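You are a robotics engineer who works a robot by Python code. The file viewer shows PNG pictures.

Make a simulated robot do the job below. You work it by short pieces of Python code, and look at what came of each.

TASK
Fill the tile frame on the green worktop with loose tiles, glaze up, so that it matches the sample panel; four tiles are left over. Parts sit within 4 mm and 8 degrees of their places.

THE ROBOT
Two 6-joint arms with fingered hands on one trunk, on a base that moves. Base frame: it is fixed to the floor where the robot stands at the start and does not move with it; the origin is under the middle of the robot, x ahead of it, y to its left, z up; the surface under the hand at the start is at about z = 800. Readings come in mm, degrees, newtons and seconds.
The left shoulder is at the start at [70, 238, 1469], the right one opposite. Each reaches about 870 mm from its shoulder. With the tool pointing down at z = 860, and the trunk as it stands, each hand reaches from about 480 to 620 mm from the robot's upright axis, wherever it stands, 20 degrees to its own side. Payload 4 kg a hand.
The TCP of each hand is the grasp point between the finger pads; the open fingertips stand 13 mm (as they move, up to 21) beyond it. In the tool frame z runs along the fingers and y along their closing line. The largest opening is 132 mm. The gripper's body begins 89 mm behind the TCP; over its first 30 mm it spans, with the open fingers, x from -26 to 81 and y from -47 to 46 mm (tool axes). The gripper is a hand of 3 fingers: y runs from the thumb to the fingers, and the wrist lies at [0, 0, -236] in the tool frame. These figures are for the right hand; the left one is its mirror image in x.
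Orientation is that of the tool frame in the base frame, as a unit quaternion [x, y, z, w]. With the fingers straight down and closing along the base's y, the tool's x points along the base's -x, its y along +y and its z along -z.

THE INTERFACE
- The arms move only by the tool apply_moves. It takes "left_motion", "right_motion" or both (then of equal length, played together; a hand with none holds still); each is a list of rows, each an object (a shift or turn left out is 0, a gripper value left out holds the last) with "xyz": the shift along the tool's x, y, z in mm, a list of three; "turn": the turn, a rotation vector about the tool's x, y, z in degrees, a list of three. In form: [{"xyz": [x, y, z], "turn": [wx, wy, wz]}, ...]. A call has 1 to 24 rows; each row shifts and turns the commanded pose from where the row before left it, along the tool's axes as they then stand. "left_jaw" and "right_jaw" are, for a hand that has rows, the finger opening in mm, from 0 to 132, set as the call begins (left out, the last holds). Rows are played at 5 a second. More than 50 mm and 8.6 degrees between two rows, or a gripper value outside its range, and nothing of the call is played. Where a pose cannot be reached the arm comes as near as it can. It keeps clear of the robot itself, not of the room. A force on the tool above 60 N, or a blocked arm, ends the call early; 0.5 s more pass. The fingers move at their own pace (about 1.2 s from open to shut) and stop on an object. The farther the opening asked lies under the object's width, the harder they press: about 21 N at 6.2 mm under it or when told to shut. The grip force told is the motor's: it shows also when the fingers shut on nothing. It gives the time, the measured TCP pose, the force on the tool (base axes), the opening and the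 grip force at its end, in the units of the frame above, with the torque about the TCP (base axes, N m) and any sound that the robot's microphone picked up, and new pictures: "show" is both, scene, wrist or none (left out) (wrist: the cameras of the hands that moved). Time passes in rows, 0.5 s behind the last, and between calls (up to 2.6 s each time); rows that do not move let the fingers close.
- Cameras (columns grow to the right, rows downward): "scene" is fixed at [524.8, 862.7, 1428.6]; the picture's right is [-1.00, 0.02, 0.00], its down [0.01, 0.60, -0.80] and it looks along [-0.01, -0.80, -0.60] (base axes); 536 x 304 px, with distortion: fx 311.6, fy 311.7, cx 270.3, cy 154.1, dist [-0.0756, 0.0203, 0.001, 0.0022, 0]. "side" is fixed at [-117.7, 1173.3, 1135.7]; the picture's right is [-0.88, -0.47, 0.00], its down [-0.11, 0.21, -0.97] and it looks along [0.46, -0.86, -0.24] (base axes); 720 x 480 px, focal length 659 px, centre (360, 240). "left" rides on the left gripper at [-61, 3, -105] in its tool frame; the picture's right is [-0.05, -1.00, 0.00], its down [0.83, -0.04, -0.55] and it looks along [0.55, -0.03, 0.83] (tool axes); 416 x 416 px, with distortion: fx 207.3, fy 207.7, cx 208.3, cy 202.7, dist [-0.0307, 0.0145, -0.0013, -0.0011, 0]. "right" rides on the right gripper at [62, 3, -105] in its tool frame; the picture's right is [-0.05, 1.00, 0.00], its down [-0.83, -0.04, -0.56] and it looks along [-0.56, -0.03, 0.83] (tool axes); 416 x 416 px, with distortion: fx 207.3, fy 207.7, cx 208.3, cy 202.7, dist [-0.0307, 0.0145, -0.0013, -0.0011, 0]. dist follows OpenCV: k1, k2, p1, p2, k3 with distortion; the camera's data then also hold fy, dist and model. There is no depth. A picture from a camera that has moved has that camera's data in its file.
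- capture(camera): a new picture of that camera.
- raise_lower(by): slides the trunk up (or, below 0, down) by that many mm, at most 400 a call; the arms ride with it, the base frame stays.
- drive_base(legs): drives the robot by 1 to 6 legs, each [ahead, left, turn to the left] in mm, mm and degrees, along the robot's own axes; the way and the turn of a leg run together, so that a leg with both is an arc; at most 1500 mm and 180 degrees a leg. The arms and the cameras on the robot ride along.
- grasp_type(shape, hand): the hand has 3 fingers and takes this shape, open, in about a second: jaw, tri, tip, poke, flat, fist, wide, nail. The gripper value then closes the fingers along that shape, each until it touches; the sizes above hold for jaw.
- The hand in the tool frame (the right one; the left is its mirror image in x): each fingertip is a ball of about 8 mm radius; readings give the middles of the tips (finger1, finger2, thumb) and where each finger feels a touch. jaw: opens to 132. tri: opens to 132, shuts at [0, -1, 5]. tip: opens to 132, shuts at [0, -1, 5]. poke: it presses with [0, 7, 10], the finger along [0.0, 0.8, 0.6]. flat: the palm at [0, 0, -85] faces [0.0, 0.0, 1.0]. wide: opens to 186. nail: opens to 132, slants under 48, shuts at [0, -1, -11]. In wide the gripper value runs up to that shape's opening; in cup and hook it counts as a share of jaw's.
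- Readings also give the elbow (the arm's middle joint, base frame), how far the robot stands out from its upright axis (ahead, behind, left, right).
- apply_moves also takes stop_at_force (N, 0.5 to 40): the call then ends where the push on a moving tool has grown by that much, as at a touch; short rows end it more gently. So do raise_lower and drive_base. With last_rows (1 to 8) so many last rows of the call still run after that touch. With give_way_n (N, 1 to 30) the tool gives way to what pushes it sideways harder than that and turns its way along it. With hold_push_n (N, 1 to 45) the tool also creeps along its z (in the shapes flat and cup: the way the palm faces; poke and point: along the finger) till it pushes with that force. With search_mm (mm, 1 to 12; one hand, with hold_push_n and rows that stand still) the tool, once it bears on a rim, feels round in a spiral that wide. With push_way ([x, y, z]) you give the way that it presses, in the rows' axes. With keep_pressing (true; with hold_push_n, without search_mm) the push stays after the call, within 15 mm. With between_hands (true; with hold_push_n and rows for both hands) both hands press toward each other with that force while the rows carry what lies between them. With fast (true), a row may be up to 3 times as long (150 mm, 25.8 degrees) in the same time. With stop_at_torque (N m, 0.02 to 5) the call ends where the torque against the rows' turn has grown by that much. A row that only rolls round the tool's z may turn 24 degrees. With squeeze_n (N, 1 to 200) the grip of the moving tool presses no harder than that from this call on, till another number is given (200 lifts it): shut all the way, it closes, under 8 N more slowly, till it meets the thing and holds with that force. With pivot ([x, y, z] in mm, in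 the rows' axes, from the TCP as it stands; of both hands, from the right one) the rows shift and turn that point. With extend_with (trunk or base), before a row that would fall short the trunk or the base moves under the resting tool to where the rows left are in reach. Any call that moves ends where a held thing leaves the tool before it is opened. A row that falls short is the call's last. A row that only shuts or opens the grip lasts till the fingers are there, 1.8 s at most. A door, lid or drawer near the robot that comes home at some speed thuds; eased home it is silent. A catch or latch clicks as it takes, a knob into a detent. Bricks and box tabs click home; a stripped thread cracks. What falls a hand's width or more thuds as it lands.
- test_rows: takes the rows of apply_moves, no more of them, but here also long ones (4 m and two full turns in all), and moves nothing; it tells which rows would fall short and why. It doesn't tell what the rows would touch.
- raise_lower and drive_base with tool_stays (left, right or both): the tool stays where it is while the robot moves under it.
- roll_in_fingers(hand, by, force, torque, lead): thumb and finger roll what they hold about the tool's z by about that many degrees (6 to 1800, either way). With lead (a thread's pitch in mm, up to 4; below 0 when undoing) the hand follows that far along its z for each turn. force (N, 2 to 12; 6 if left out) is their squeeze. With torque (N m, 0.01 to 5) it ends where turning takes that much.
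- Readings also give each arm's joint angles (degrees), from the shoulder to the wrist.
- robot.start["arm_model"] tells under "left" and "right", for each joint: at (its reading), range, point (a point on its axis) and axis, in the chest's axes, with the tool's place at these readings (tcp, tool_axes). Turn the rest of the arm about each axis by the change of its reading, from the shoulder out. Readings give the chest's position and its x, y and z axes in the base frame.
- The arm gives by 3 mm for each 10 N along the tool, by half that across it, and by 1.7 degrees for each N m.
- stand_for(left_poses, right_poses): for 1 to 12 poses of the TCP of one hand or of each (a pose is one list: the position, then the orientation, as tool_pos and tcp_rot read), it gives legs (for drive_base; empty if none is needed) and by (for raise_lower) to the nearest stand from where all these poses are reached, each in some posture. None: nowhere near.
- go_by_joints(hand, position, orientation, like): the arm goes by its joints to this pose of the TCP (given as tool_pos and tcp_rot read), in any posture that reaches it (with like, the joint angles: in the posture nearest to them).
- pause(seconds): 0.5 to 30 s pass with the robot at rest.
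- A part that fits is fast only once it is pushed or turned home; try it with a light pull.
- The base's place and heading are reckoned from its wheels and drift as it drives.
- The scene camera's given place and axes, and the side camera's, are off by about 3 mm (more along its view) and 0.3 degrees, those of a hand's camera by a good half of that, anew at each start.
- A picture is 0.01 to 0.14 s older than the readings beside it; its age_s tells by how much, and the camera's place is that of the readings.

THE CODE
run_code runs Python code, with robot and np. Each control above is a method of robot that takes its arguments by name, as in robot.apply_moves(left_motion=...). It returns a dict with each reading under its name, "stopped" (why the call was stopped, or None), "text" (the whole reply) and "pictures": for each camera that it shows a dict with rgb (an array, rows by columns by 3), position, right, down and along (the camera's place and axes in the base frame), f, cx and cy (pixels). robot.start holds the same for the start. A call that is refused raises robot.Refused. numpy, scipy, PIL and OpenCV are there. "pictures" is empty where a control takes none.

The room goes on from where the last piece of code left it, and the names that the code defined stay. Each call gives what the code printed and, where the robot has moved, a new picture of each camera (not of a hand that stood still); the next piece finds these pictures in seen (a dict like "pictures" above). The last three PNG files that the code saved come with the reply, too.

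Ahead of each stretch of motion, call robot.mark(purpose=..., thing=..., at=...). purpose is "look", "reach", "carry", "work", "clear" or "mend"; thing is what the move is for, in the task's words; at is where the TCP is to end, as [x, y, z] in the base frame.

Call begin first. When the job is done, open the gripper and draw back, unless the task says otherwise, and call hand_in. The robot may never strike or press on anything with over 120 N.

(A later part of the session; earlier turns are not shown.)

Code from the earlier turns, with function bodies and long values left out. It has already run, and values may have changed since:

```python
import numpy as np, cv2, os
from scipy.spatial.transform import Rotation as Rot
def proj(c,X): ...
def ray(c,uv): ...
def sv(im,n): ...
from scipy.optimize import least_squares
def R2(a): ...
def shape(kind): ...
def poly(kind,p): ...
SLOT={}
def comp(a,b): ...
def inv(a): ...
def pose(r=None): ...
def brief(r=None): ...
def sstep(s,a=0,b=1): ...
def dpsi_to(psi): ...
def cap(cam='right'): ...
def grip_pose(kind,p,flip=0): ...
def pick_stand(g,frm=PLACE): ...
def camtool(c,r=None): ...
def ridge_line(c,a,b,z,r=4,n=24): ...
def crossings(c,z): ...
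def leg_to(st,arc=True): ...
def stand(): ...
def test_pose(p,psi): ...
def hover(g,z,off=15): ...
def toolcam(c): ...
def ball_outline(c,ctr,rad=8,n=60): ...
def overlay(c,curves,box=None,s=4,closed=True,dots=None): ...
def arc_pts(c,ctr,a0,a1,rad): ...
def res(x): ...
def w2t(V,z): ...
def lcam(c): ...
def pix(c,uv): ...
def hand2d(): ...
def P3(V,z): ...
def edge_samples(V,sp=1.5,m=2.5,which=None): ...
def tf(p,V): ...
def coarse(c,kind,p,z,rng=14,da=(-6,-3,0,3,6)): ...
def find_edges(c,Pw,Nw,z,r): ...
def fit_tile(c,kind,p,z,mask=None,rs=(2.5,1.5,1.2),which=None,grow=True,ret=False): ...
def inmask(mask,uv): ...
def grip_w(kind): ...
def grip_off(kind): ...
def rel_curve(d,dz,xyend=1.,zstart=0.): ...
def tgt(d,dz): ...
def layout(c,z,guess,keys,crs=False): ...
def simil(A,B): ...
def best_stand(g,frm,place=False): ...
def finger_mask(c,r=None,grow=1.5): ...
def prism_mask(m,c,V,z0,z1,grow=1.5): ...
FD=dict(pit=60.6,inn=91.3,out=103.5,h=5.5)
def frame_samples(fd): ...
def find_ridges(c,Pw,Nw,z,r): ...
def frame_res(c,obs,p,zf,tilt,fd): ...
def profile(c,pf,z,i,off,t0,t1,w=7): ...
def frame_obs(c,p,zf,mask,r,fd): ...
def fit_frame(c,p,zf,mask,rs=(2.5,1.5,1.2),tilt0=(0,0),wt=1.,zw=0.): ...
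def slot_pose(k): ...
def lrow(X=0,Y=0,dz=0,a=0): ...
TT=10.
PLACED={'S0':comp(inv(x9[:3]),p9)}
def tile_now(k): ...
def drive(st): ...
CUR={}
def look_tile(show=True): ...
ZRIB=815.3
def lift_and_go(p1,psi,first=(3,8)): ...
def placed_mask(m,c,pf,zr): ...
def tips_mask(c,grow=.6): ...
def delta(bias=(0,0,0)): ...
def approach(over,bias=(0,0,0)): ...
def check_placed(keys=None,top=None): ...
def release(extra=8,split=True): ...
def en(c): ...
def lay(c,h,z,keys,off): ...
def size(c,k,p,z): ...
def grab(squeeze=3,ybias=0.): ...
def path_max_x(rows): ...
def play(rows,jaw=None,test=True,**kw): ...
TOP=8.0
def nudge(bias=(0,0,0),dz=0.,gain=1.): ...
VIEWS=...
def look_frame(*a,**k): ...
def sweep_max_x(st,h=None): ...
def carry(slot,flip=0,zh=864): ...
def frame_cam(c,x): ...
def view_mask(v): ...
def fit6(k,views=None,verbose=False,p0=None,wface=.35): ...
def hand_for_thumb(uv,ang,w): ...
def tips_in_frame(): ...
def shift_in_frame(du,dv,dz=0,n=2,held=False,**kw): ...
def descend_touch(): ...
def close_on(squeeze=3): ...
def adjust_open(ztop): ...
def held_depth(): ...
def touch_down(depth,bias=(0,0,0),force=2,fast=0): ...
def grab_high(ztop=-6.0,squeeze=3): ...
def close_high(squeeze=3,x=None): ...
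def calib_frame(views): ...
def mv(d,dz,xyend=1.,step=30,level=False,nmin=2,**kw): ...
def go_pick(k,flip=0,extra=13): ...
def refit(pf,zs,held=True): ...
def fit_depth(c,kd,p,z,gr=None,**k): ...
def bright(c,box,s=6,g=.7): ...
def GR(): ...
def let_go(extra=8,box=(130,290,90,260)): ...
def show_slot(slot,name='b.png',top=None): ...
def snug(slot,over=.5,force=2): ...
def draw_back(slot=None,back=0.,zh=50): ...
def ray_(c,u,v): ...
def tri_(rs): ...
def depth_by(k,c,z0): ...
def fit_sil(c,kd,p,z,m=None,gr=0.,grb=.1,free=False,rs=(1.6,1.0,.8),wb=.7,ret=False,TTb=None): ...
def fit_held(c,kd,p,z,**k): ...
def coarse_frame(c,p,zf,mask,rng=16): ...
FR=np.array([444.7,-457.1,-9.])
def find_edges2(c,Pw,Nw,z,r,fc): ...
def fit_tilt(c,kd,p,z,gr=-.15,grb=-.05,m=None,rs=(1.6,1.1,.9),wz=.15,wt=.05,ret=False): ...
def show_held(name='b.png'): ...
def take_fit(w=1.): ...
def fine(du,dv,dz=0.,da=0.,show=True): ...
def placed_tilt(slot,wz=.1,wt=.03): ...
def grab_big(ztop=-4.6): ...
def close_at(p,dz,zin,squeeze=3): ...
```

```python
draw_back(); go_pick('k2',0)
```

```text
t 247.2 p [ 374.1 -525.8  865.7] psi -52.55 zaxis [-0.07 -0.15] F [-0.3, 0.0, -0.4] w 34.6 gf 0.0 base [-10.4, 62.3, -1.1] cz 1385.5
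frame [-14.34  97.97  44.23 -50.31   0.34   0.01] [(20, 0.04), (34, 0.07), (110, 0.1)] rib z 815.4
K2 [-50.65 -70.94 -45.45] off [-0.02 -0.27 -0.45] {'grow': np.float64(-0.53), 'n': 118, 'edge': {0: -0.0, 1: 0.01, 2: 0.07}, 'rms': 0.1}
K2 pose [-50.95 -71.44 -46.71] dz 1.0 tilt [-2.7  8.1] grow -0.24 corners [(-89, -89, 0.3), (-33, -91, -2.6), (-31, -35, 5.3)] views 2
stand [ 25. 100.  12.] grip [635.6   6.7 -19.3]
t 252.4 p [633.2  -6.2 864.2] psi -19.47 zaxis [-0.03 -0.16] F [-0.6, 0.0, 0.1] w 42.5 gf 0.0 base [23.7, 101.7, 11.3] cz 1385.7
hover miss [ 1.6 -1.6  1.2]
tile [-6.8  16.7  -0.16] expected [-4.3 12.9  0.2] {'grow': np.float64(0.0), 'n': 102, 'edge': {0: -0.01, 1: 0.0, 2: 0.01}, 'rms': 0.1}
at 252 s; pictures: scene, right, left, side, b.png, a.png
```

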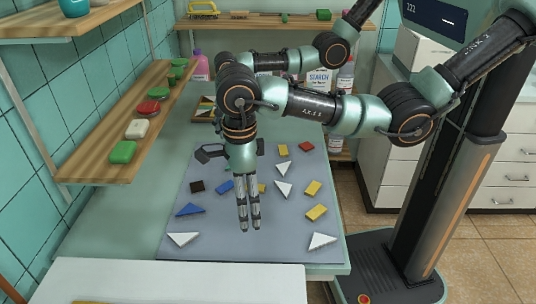

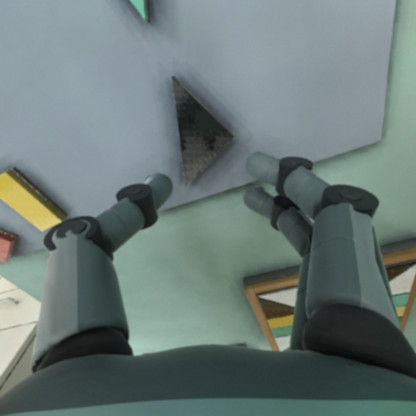

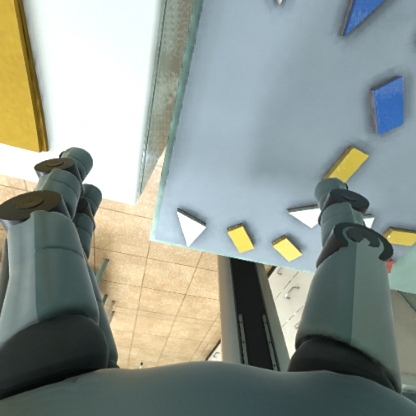

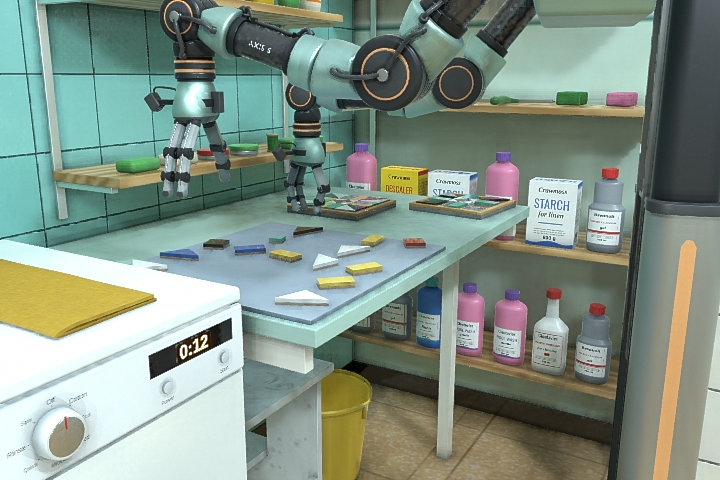

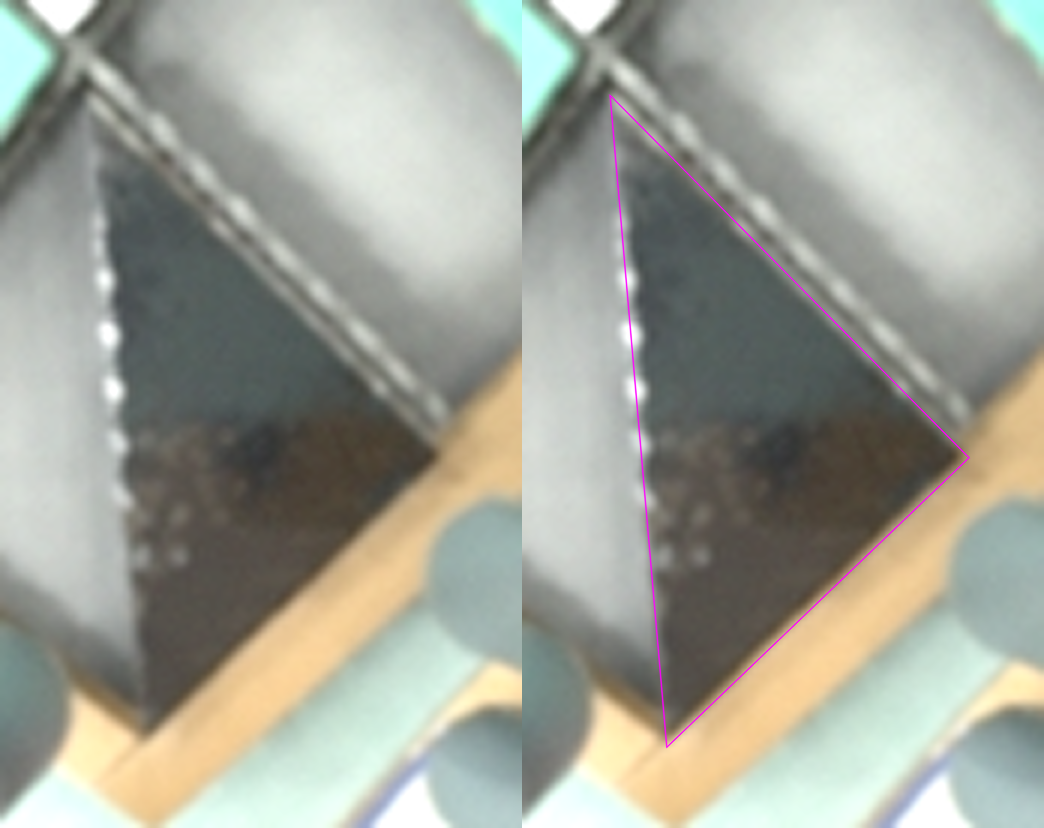

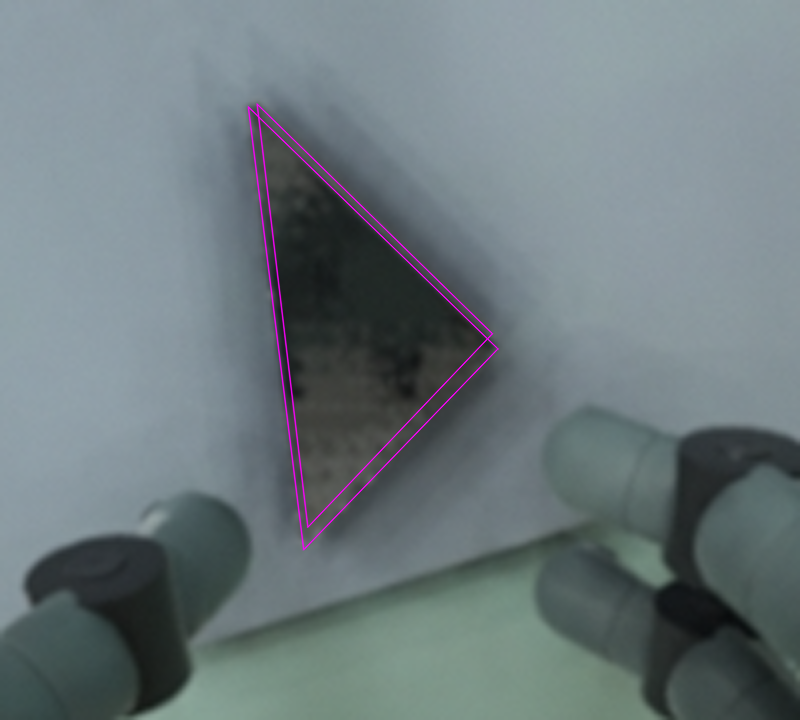

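```python
PLACED['K2']=np.array([-50.85,-70.7,-45.4]); grab_big(-4.7)
```

```text
hover [ -6.85  16.91  -0.15 -44.37   0.01  -0.03] {0: (42, 0.15, 0.43), 1: (28, 0.13, 0.12), 2: (93, 0.0, 0.18)} -44.9
t 253.7 p [633.7  11.9 824.6] psi -19.47 zaxis [-0.12 -0.23] F [0.6, -0.6, 0.8] w 42.5 gf 0.0 base [23.7, 101.7, 11.3] cz 1385.6
None
open [-2.05 -1.28 -0.03 -7.09  0.03  0.05] {0: (61, 0.0, 0.44), 1: (61, 0.01, 0.35), 2: (90, -0.0, 0.29)}
at 254 s; pictures: scene, right, side, c.png
```

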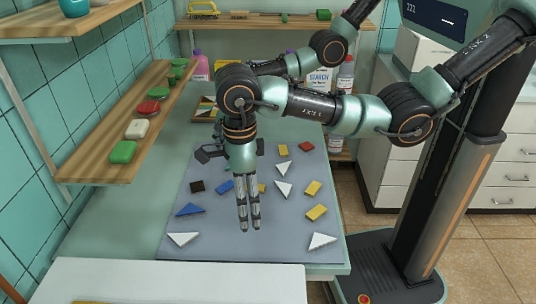

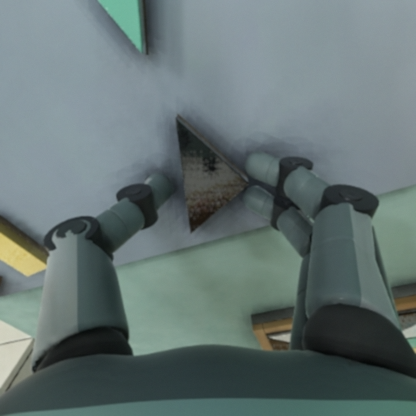

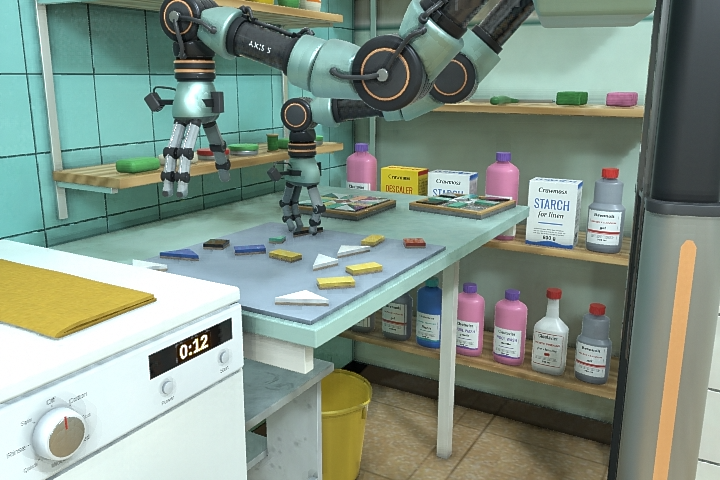

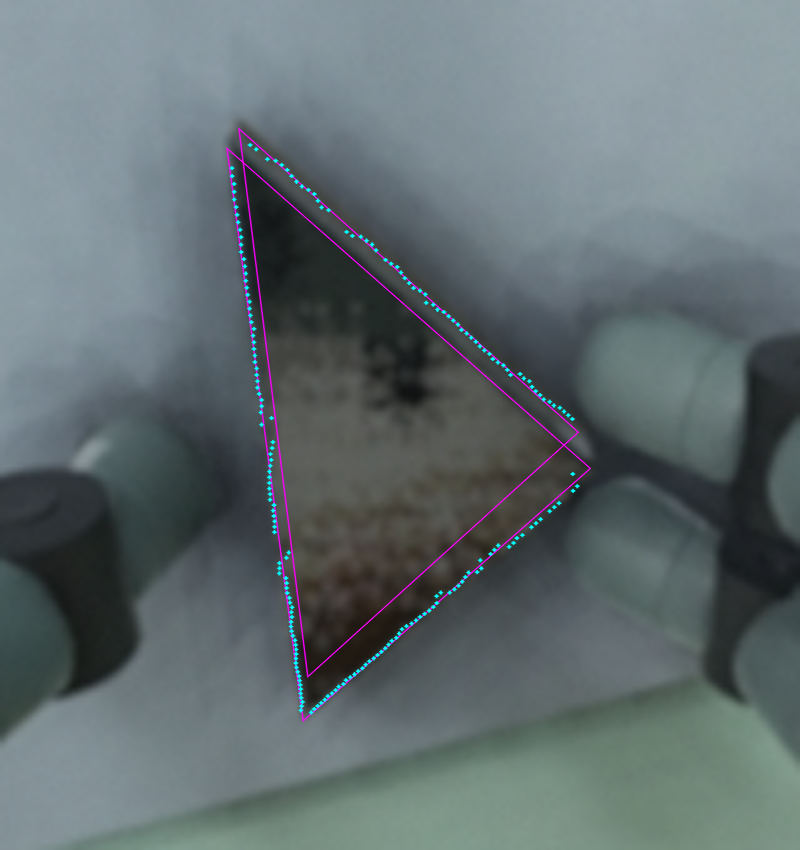

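```python
c=CUR['c_open']; print(fit_depth(c,'big',np.array([-2,0.3,0]),-5)); print(fit_sil(c,'big',(-2,.5,0),-5,m=finger_mask(c,grow=.5),gr=-.15,grb=-.05,free=True,rs=(1,.8,.8)))
sv(bright(c,(150,280,100,250)),'b.png')
```

```text
(array([-1.79981439,  0.37725158, -0.04640233, -5.07890124]), {0: (50, 0.03), 1: (49, -0.01), 2: (71, -0.02)})
(array([-1.71263935,  0.64424312, -0.03942921, -4.97316328]), {0: (49, -0.01, 0.26), 1: (49, -0.02, 0.25), 2: (89, -0.01, 0.24)})
at 254 s; pictures: b.png
```

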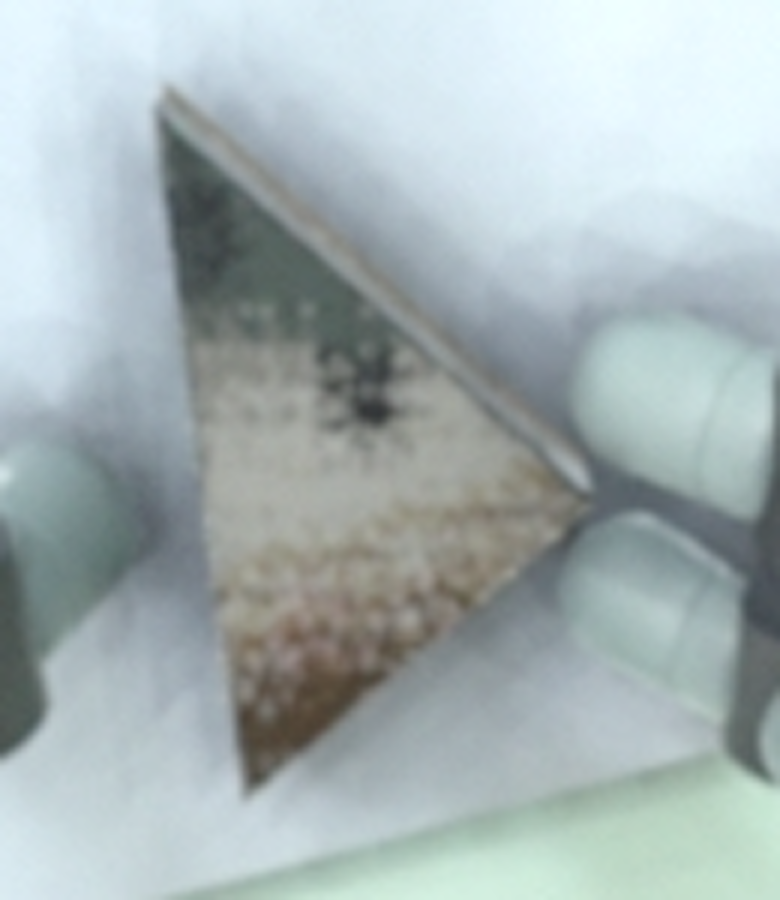

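```python
def close_at(p,dz,zin,squeeze=3):
    kd=CUR['kd']; d=grip_pose(kd,p); assert abs(dz)<3.5 and np.hypot(*d[:2])<5,(d,dz)
    r=play([lrow(d[0],d[1],dz,d[2])]+[lrow()]*3,jaw=0,squeeze_n=squeeze,test=False); brief(); print(r['right_fingertips'],r.get('right_touch'),r.get('right_mean force'))
    c=lcam(cap()); gr=-.15 if CUR['k'][0]=='k' else 0.
    x1,info=fit_depth(c,kd,comp(inv(d),p)+[0,.4,0],zin,m=tips_mask(c),rs=(2.5,1.5,1)); print('shut top edges',x1.round(2),info)
    x,info=fit_sil(c,kd,x1[:3],zin,gr=gr,grb=-.05,free=True,rs=(1,.8,.8)); print('shut silhouette',x.round(2),info)
    CUR.update(c_shut=c,inh=.5*(x[:3]+x1[:3]),inh_top=x[:3].copy(),zin=float(np.median([x[3],x1[3],zin])),c=c)
close_at(np.array([-1.8,.1,0]),-.9,-4.1); assert -5.4<CUR['zin']<-2.5
carry('K1',0)
```

```text
t 255.0 p [633.1  13.4 823.5] psi -19.47 zaxis [-0.12 -0.23] F [0.3, 0.0, 0.1] w 27.1 gf 3.1 base [23.7, 101.7, 11.3] cz 1385.6
[[12.1, 21.3, 4.7], [-11.3, 22.0, 4.6], [-0.3, -23.3, 3.9]] [[7.6, 16.8, 4.9], [-7.0, 18.3, 5.0], [-0.2, -16.6, 3.3]] [0.2, -0.23, 0.07]
shut top edges [-2.24  0.38  0.02 -4.49] {0: (33, -0.01), 1: (34, 0.0), 2: (59, -0.0)}
shut silhouette [-2.14  0.72  0.01 -4.31] {0: (42, 0.01, 0.18), 1: (37, 0.0, 0.16), 2: (72, -0.0, 0.19)}
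stand [ 0. 60.  2.] goal [ 378.5 -395.4 -143.3] arm first True
t 259.2 p [ 467.8 -278.8  861.5] psi -133.69 zaxis [-0.17  0.19] F [0.8, 0.1, -0.7] w 27.0 gf 3.3 base [23.7, 101.7, 11.3] cz 1385.5
[[6.4, 17.2, 4.8], [-7.6, 18.4, 4.4], [0.4, -16.1, 4.4]]
t 260.9 p [ 373.6 -386.9  862.3] psi -143.13 zaxis [0.21 0.15] F [-0.4, 0.4, -0.7] w 27.0 gf 2.7 base [-1.0, 61.7, 2.3] cz 1385.8
coarse shift [ 1. -2.  0.]
frame [-13.69  93.95 134.78 -45.75   0.38  -1.  ] [(42, 0.05), (21, 0.2), (27, 0.16)] rib z 816.6
held [-2.15  0.36 -0.4 ] {'grow': np.float64(-0.07), 'n': 89, 'edge': {0: -0.0, 1: 0.0, 2: -0.0}, 'rms': 0.09} was [-2.19  0.55  0.02] | off goal [-3.73  7.    0.23] bottom over ribs 31.4
held [-2.45 -1.04 -0.4  -5.81 -1.07 -0.43] {0: (49, -0.0, 0.11), 1: (48, 0.0, 0.15), 2: (77, 0.0, 0.11)} -> foot [-2.58 -1.22 -0.4 ]
foot off goal [-4.7   8.53 -0.18]
at 261 s; pictures: scene, right, left, side, a.png, b.png
```

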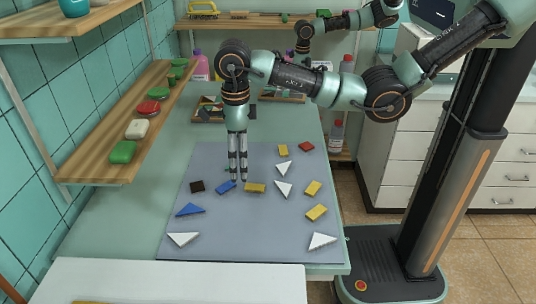

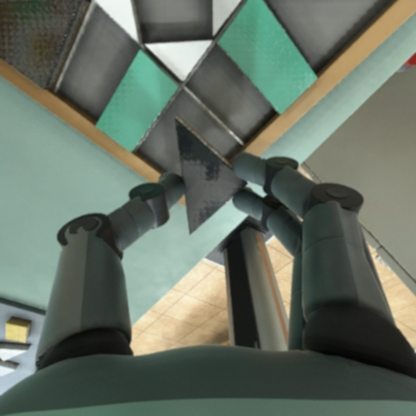

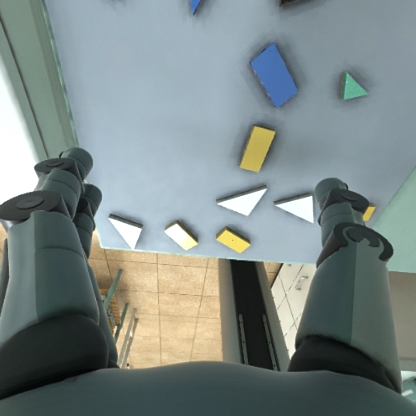

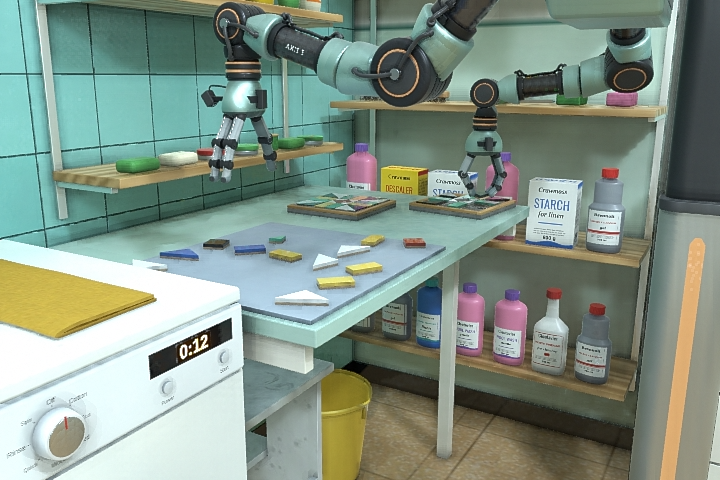

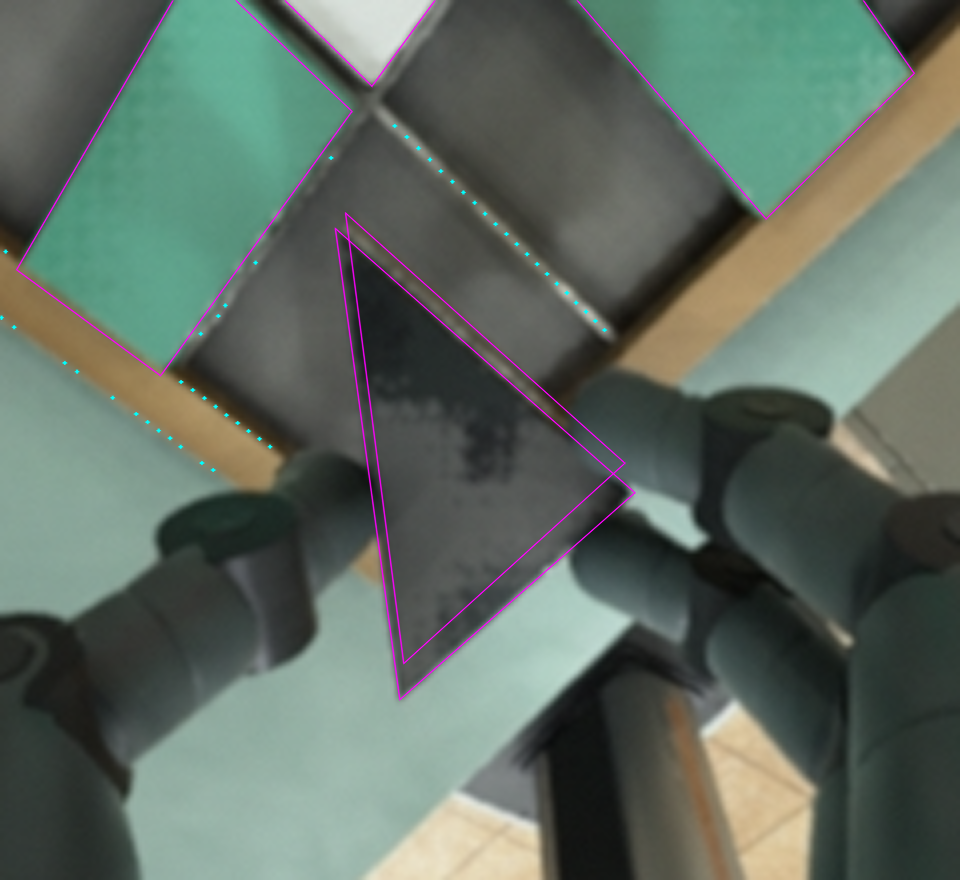

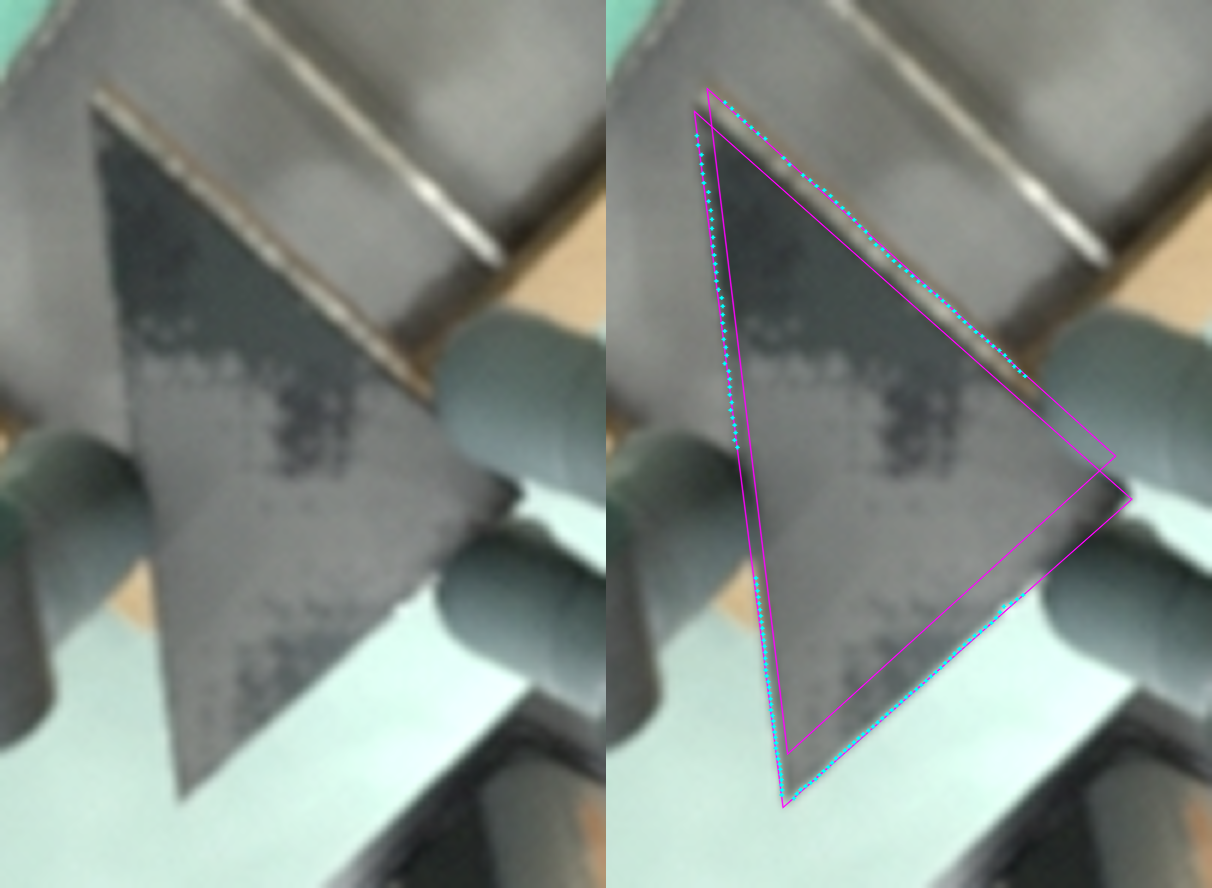

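```python
print(FD)
c,x=CUR['c'],CUR['x']
def frame_lines(c,x):
    cf=frame_cam(c,x); L=[]
    for h in (FD['inn'],FD['out']):
        t=np.linspace(-h,h,60)
        for j in range(4):
            X=np.c_[np.c_[np.full(60,h),t]@R2(90*j).T,np.full(60,FD['h'])]; X=X[(X-cf['position'])@cf['along']>45]
            if len(X)>1: uv=proj(cf,X); L.append(np.vstack([uv,uv[::-1]]))
    return L
sv(overlay(c,frame_lines(c,x),(0,416,0,300),3),'c.png')
```

```text
{'pit': 60.6, 'inn': 90.3, 'out': 102.3, 'h': 3.35}
at 261 s; pictures: c.png
```

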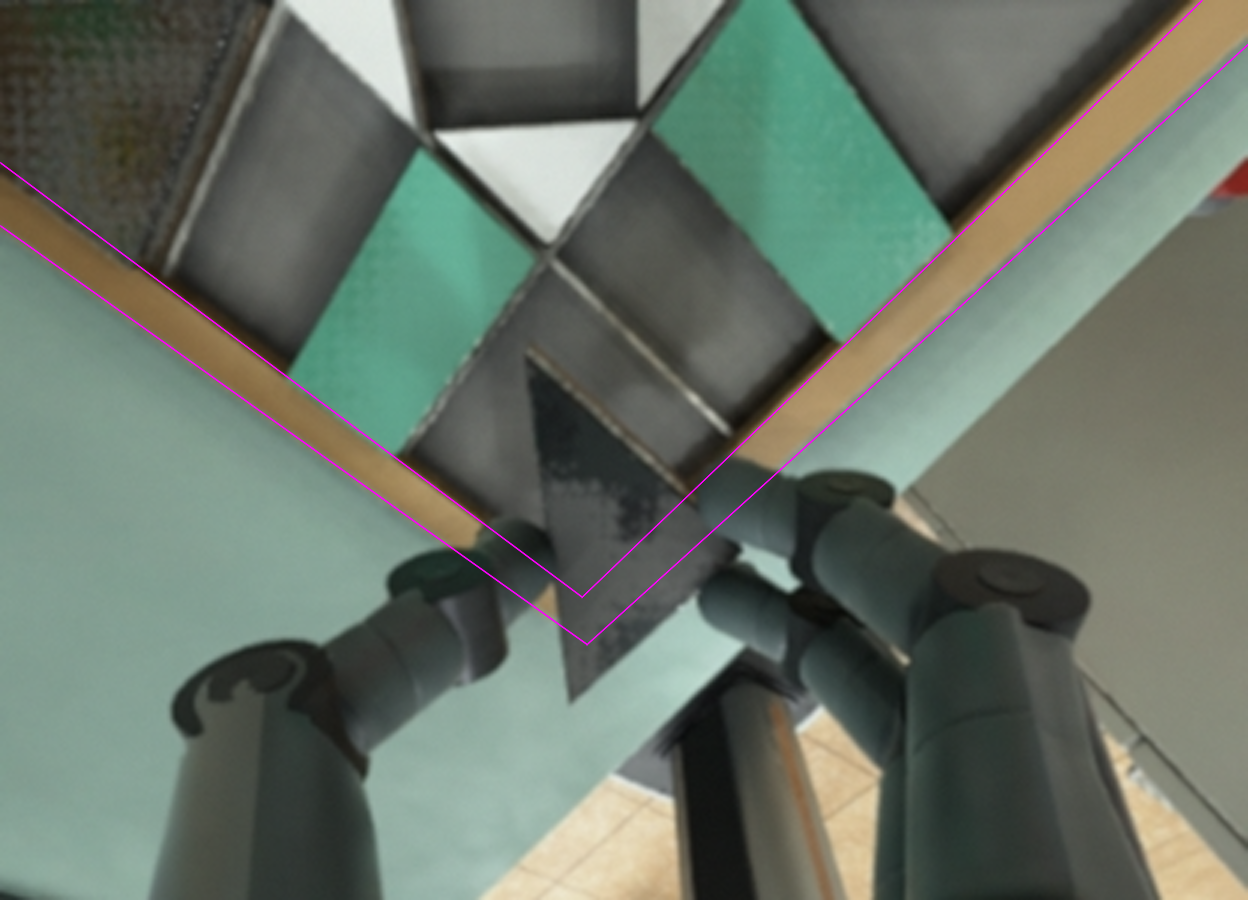

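```python
def tile_marks(keys):
    L=[]
    for k in keys:
        q=PLACED[k]; a,b,I=edge_samples(shape(SLOT[k][0]),2.,3.); g={'K':-.2,'S':.22,'W':.2}.get(k[0],.12); Nw=b@R2(q[2]).T
        L.append(np.c_[tf(q,a)+g*Nw,Nw,np.full(len(a),.25 if k[0]=='K' else .55)])
    return np.vstack(L) if L else np.zeros((0,5))
def fit_frame2(c,x0,m,keys=None,rs=(2.5,1.5,1.1,1.),wt=1.2):
    keys=list(PLACED) if keys is None else keys; x=np.array(x0,float); x=np.r_[x,np.zeros(6-len(x))]
    P,N,Z,T=frame_samples(FD); k=T<3; P,N,Z,T=P[k],N[k],Z[k],T[k]; M=tile_marks(keys); W=np.r_[np.ones(len(P)),M[:,4]]
    P=np.vstack([P,M[:,:2]]); N=np.vstack([N,M[:,2:4]]); Z=np.r_[Z,np.full(len(M),TOP-.3)]; T=np.r_[T,np.full(len(M),3)]; X=np.c_[P,Z]
    for r in rs:
        cf=frame_cam(c,x); cp=cf['position']; mp=m.copy()
        for k in keys:
            V=poly(SLOT[k][0],PLACED[k])
            if ((P3(V,0)-cp)@cf['along']).min()>15: mp=prism_mask(mp,cf,V,TOP,TOP-TT,1.5)
        dep=(X-cp)@cf['along']; ok=(dep>20)&(np.linalg.norm(X-cp,axis=1)*.58<dep); uv=proj(cf,X); ok&=np.where(T<3,~inmask(mp,uv),~inmask(m,uv))
        side=((cp[:2]-P)*N).sum(1)/cp[2]; d=np.zeros(len(P))
        ok&=~((T==1)&(side<-.02)&(side>-.4))&~((T==2)&(side>-.02))&~((T==3)&(side>-.03))
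        i=ok&(T==0)
        if i.any(): d[i],gq,o=find_ridges(cf,P[i],N[i],0.,r); ok[i]=o&(gq>5)
        i=ok&(T>0); d[i],gq,o,_=find_edges(cf,P[i],N[i],Z[i],r); ok[i]=o&(gq>7)
        uv=proj(cf,np.c_[P+d[:,None]*N,Z])[ok]; rr=ray(c,uv)
        def f(y):
            Rm=Rot.from_rotvec(np.radians([y[4],y[5],0])).as_matrix()@Rot.from_euler('z',y[2],degrees=True).as_matrix()
            o=Rm.T@(c['position']-[y[0],y[1],y[3]]); dd=rr@Rm; Q=o+dd*((Z[ok]-o[2])/dd[:,2])[:,None]; return ((Q[:,:2]-P[ok])*N[ok]).sum(1)
        sc=max(.25,r*.3)
        def ff(y): e=f(y); return np.r_[W[ok]*np.sign(e)*sc*np.sqrt(np.log1p((e/sc)**2)),wt*y[4:6]]
        x=least_squares(ff,x).x
    e=f(x); return x,uv,[(int((T[ok]==t).sum()),round(float(np.median(abs(e[T[ok]==t]))),2)) for t in range(4) if (T[ok]==t).any()]
for v in VIEWS[-16:]:
    c=v[0]; m=view_mask(v); x,uv,inf=fit_frame2(c,v[1],m,[k for k in v[4]]); print(v[1].round(2),(inv(x[:3])-inv(v[1][:3])).round(2),(x-v[1])[3:].round(2),inf)
sv(overlay(c,frame_lines(c,x),(0,416,0,300),3,dots=uv),'c.png')
```

```text
[ -20.29   97.94 -135.23  -50.18    0.43    0.72] [ 0.13  0.26 -0.24] [ 0.34 -0.05 -0.71] [(19, 0.09), (32, 0.15), (111, 0.1), (160, 0.22)]
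[-20.97  97.41 -44.08 -49.21   0.01   0.12] [ 0.05 -0.06 -0.06] [ 0.13 -0.   -0.15] [(40, 0.0), (32, 0.1), (84, 0.1), (110, 0.1)]
[-18.94  84.24 -44.17 -22.05  -0.06   0.17] [ 0.06 -0.1  -0.07] [ 0.14 -0.   -0.11] [(23, 0.09), (39, 0.09), (82, 0.1), (96, 0.1)]
[-16.95  87.1  -44.58 -20.22  -0.12   0.12] [ 0.   -0.02 -0.01] [ 0.03 -0.02 -0.01] [(39, 0.1), (37, 0.1), (79, 0.1), (111, 0.1)]
[-17.04  86.96 -44.57 -19.51  -0.16   0.03] [ 0.01 -0.01 -0.01] [ 0.02 -0.   -0.02] [(40, 0.09), (37, 0.1), (80, 0.1), (111, 0.1)]
[-17.87  86.37 -44.53 -18.82  -0.17   0.04] [-0.    0.02  0.01] [0.02 0.01 0.01] [(39, 0.02), (37, 0.1), (80, 0.1), (111, 0.09)]
[-18.29  86.21 -44.58 -18.93  -0.08  -0.  ] [ 0.01 -0.09  0.  ] [ 0.02 -0.05  0.03] [(23, 0.1), (38, 0.1), (83, 0.1), (149, 0.1)]
[-18.37  97.67 -44.63 -51.3   -0.17   0.07] [ 0.04 -0.06 -0.06] [ 0.15  0.02 -0.14] [(19, 0.0), (33, 0.1), (110, 0.1), (170, 0.1)]
[-10.68  85.57  43.93 -49.96  -0.07  -0.22] [ 0.05 -0.03 -0.  ] [ 0.02  0.03 -0.05] [(40, 0.01), (59, 0.1), (79, 0.1), (100, 0.1)]
[-15.06  85.6   44.37 -21.76   0.34  -0.25] [-0.1   0.    0.01] [ 0.02 -0.04  0.05] [(33, 0.09), (39, 0.2), (81, 0.11), (96, 0.1)]
[-15.06  85.66  44.4  -21.65   0.42  -0.26] [-0.03  0.01  0.05] [-0.08 -0.09  0.09] [(34, 0.1), (39, 0.21), (81, 0.11), (96, 0.1)]
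[-15.91  85.85  44.48 -18.33   0.41  -0.44] [-0.22  0.1   0.09] [-0.02 -0.08  0.26] [(23, 0.09), (37, 0.2), (78, 0.11), (96, 0.11)]
[-15.92  86.52  44.43 -18.42   0.31  -0.38] [-0.22  0.11  0.07] [0.06 0.01 0.26] [(23, 0.1), (37, 0.2), (79, 0.1), (95, 0.1)]
[-15.35  87.67  44.4  -18.02   0.36  -0.04] [ 0.09 -0.08  0.01] [-0.05 -0.09 -0.11] [(20, 0.01), (40, 0.15), (80, 0.18), (153, 0.1)]
[-14.34  97.97  44.23 -50.31   0.34   0.01] [-0.19 -0.08 -0.11] [ 0.22 -0.07 -0.22] [(18, 0.09), (36, 0.1), (109, 0.1), (168, 0.15)]
[-13.69  93.95 134.78 -45.75   0.38  -1.  ] [-0.17 -0.12 -0.07] [-1.4  -0.26  0.46] [(23, 0.0), (22, 0.35), (84, 0.1), (120, 0.11)]
at 261 s; pictures: c.png
```

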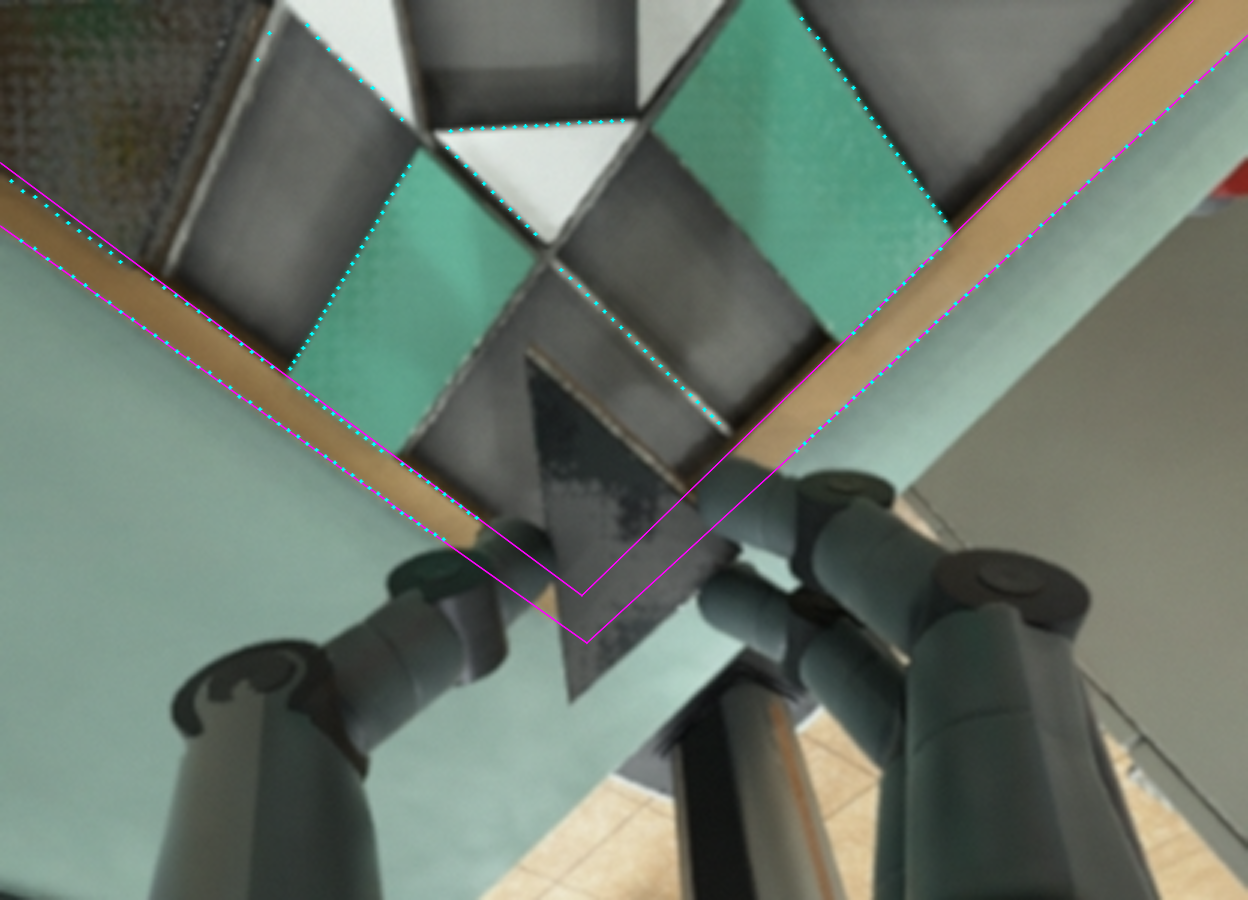

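```python
def _lf(crs=False,pf=None,zf=None,held=True,name='a.png',box=(90,330,60,280),c=None):
    global FR
    c=lcam(cap()) if c is None else c; m=finger_mask(c); kd=CUR['kd']
    if pf is None: pf=comp(inv(hand2d()),FR)
    if zf is None: zf=ZRIB-pose()[0][2]
    if held: m=prism_mask(m,c,poly(kd,CUR['inh']),CUR['zin'],CUR['zin']-TT,2)
    if crs: p0=pf; pf=coarse_frame(c,pf,zf,m); print('coarse shift',(pf-p0).round(1))
    keys=[k for k in PLACED if k!=CUR.get('slot')]
    if CUR.get('slot') in PLACED: m=prism_mask(m,c,poly(kd,comp(pf,PLACED[CUR['slot']])),zf+TOP,zf+TOP-TT,2.)
    best=None
    for dz in (0,-1.5,1.5):
        x,uv,inf=fit_frame2(c,np.r_[pf,zf+dz],m,keys); sc=sum(n*np.exp(-e/.5) for n,e in inf)
        if best is None or sc>best[0]*1.03: best=(sc,x,uv,inf)
    _,x,uv,inf=best; FR=comp(hand2d(),x[:3]); CUR.update(x=x,c=c); cf=frame_cam(c,x)
    print('frame',x.round(2),inf,'rib z',round(x[3]+pose()[0][2],1))
    cur=[proj(cf,P3(poly(SLOT[k][0],p),TOP)) for k,p in PLACED.items() if ((P3(poly(SLOT[k][0],p),0)-cf['position'])@cf['along']).min()>30]
    if held:
        p,info=fit_tile(c,kd,CUR['inh'],CUR['zin'],mask=finger_mask(c,grow=.5),rs=(1.5,1,1)); CUR['inh_now']=p
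        print('held',p.round(2),info,'was',CUR['inh'].round(2),'| off goal',(comp(inv(x[:3]),CUR['inh'])-CUR['goal']).round(2),'bottom over ribs',round(CUR['zin']-TT-x[3],1))
        cur+=[proj(c,P3(poly(kd,CUR['inh']),zz)) for zz in (CUR['zin'],CUR['zin']-TT)]
    sv(overlay(c,cur,box,4,dots=uv),name)
def check_placed(keys=None,top=None):
    c,x=CUR['c'],CUR['x']; m=finger_mask(c); cf=frame_cam(c,x); out={}
    for k in keys or PLACED:
        kd=SLOT[k][0]
        try:
            q,info=fit_tile(cf,kd,PLACED[k],(top or TOP-.3),mask=m,rs=(1.8,1.2,1)); out[k]=q
            print(k,q.round(2),'off',np.r_[q[:2]-SLOT[k][1][:2],(q[2]-SLOT[k][1][2]+45)%90-45].round(2),info)
        except Exception as e: print(k,'not seen')
    return out
VIEWS.pop(); x=CUR['x']; look_frame(pf=x[:3],zf=-47)
CUR['inh']=np.array([-2.15,.45,-.3]); CUR['inh_top']=CUR['inh'].copy(); approach(6.2)
```

```text
frame [-13.99  93.99 134.83 -47.15   0.06  -0.52] [(23, 0.0), (22, 0.3), (84, 0.09), (120, 0.11)] rib z 815.1
held [-2.16  0.36 -0.39] {'grow': np.float64(-0.07), 'n': 89, 'edge': {0: 0.0, 1: 0.0, 2: 0.0}, 'rms': 0.09} was [-2.19  0.55  0.02] | off goal [-3.92  6.87  0.19] bottom over ribs 32.8
t 262.3 p [ 375.6 -394.7  835.7] psi -142.98 zaxis [0.36 0.21] F [0.1, -0.2, -1.3] w 26.4 gf 3.3 base [-0.9, 61.9, 2.3] cz 1385.0
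frame [-15.71  87.35 134.69 -20.94   0.27  -0.2 ] [(24, 0.11), (39, 0.31), (81, 0.11), (113, 0.11)] rib z 814.8
held [-2.35  0.47 -0.49] {'grow': np.float64(-0.26), 'n': 89, 'edge': {0: -0.01, 1: -0.01, 2: 0.01}, 'rms': 0.18} was [-2.15  0.45 -0.3 ] | off goal [-0.65  0.84  0.01] bottom over ribs 6.6
held [-2.21  0.48 -1.07 -4.11 -3.01  0.6 ] {0: (49, -0.0, 0.16), 1: (50, -0.0, 0.19), 2: (73, -0.0, 0.41)} -> foot [-2.68  0.48 -1.07]
foot off goal [-0.25  1.2  -0.76]
at 262 s; pictures: scene, right, side, a.png, b.png
```

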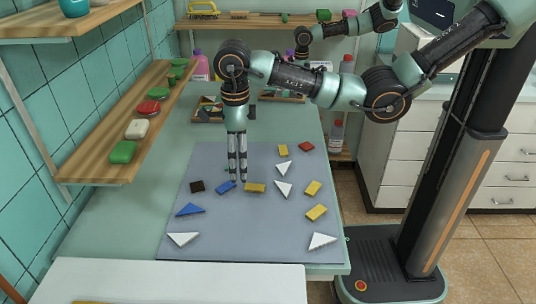

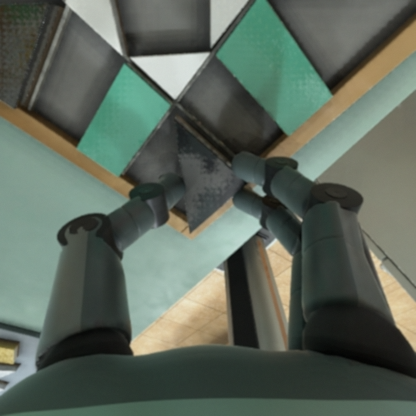

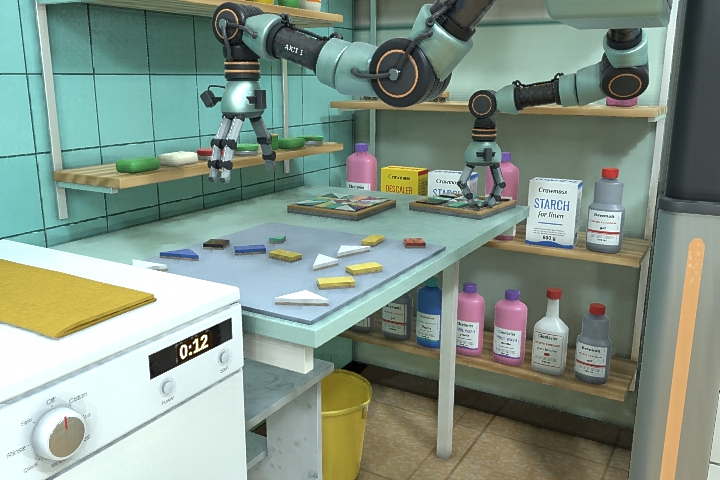

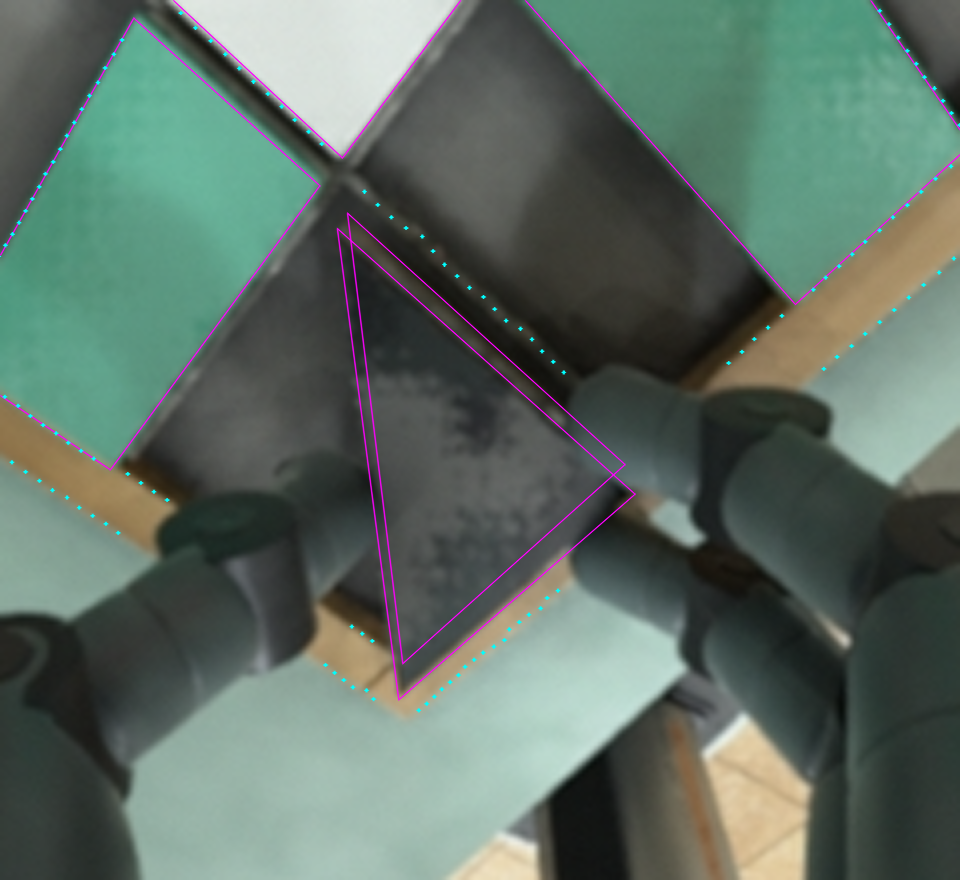

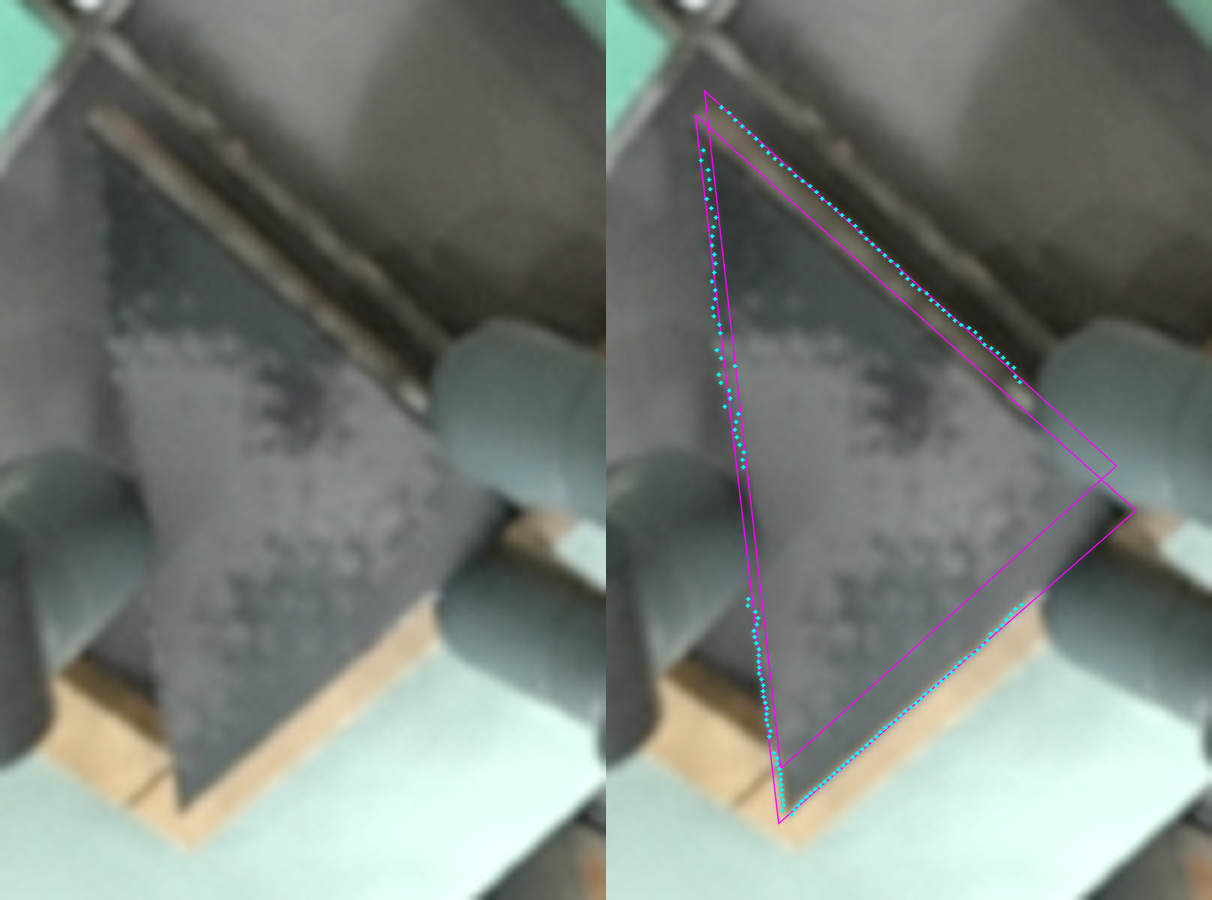

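```python
CUR['inh']=np.array([-2.25,.45,-.4]); fine(.4,-.45,-1.7)
```

```text
t 262.8 p [ 375.6 -394.8  833.6] psi -142.98 zaxis [0.36 0.21] F [0.1, 0.0, 0.9] w 26.4 gf 3.2 base [-0.9, 61.9, 2.3] cz 1385.0
frame [-15.76  87.6  134.71 -19.48   0.24  -0.25] [(21, 0.09), (36, 0.31), (79, 0.11), (112, 0.1)] rib z 814.1
held [-2.34  0.49 -0.29] {'grow': np.float64(-0.15), 'n': 86, 'edge': {0: 0.02, 1: -0.0, 2: -0.07}, 'rms': 0.11} was [-2.25  0.45 -0.4 ] | off goal [-0.77  1.07 -0.11] bottom over ribs 5.2
asked [ 0.4  -0.45 -1.7   0.  ] got [-0.19  0.16 -1.46 -0.02] joints [ 0.  -0.3  0.  -0.3 -0.2  0.1 -0.2]
held [-2.4  -0.32 -0.82 -5.27 -1.78 -0.63] {0: (49, 0.0, 0.15), 1: (51, -0.01, 0.27), 2: (74, -0.01, 0.39)} -> foot [-2.66 -0.53 -0.82]
foot off goal [-1.18  2.06 -0.53]
at 263 s; pictures: scene, side, a.png, b.png
```

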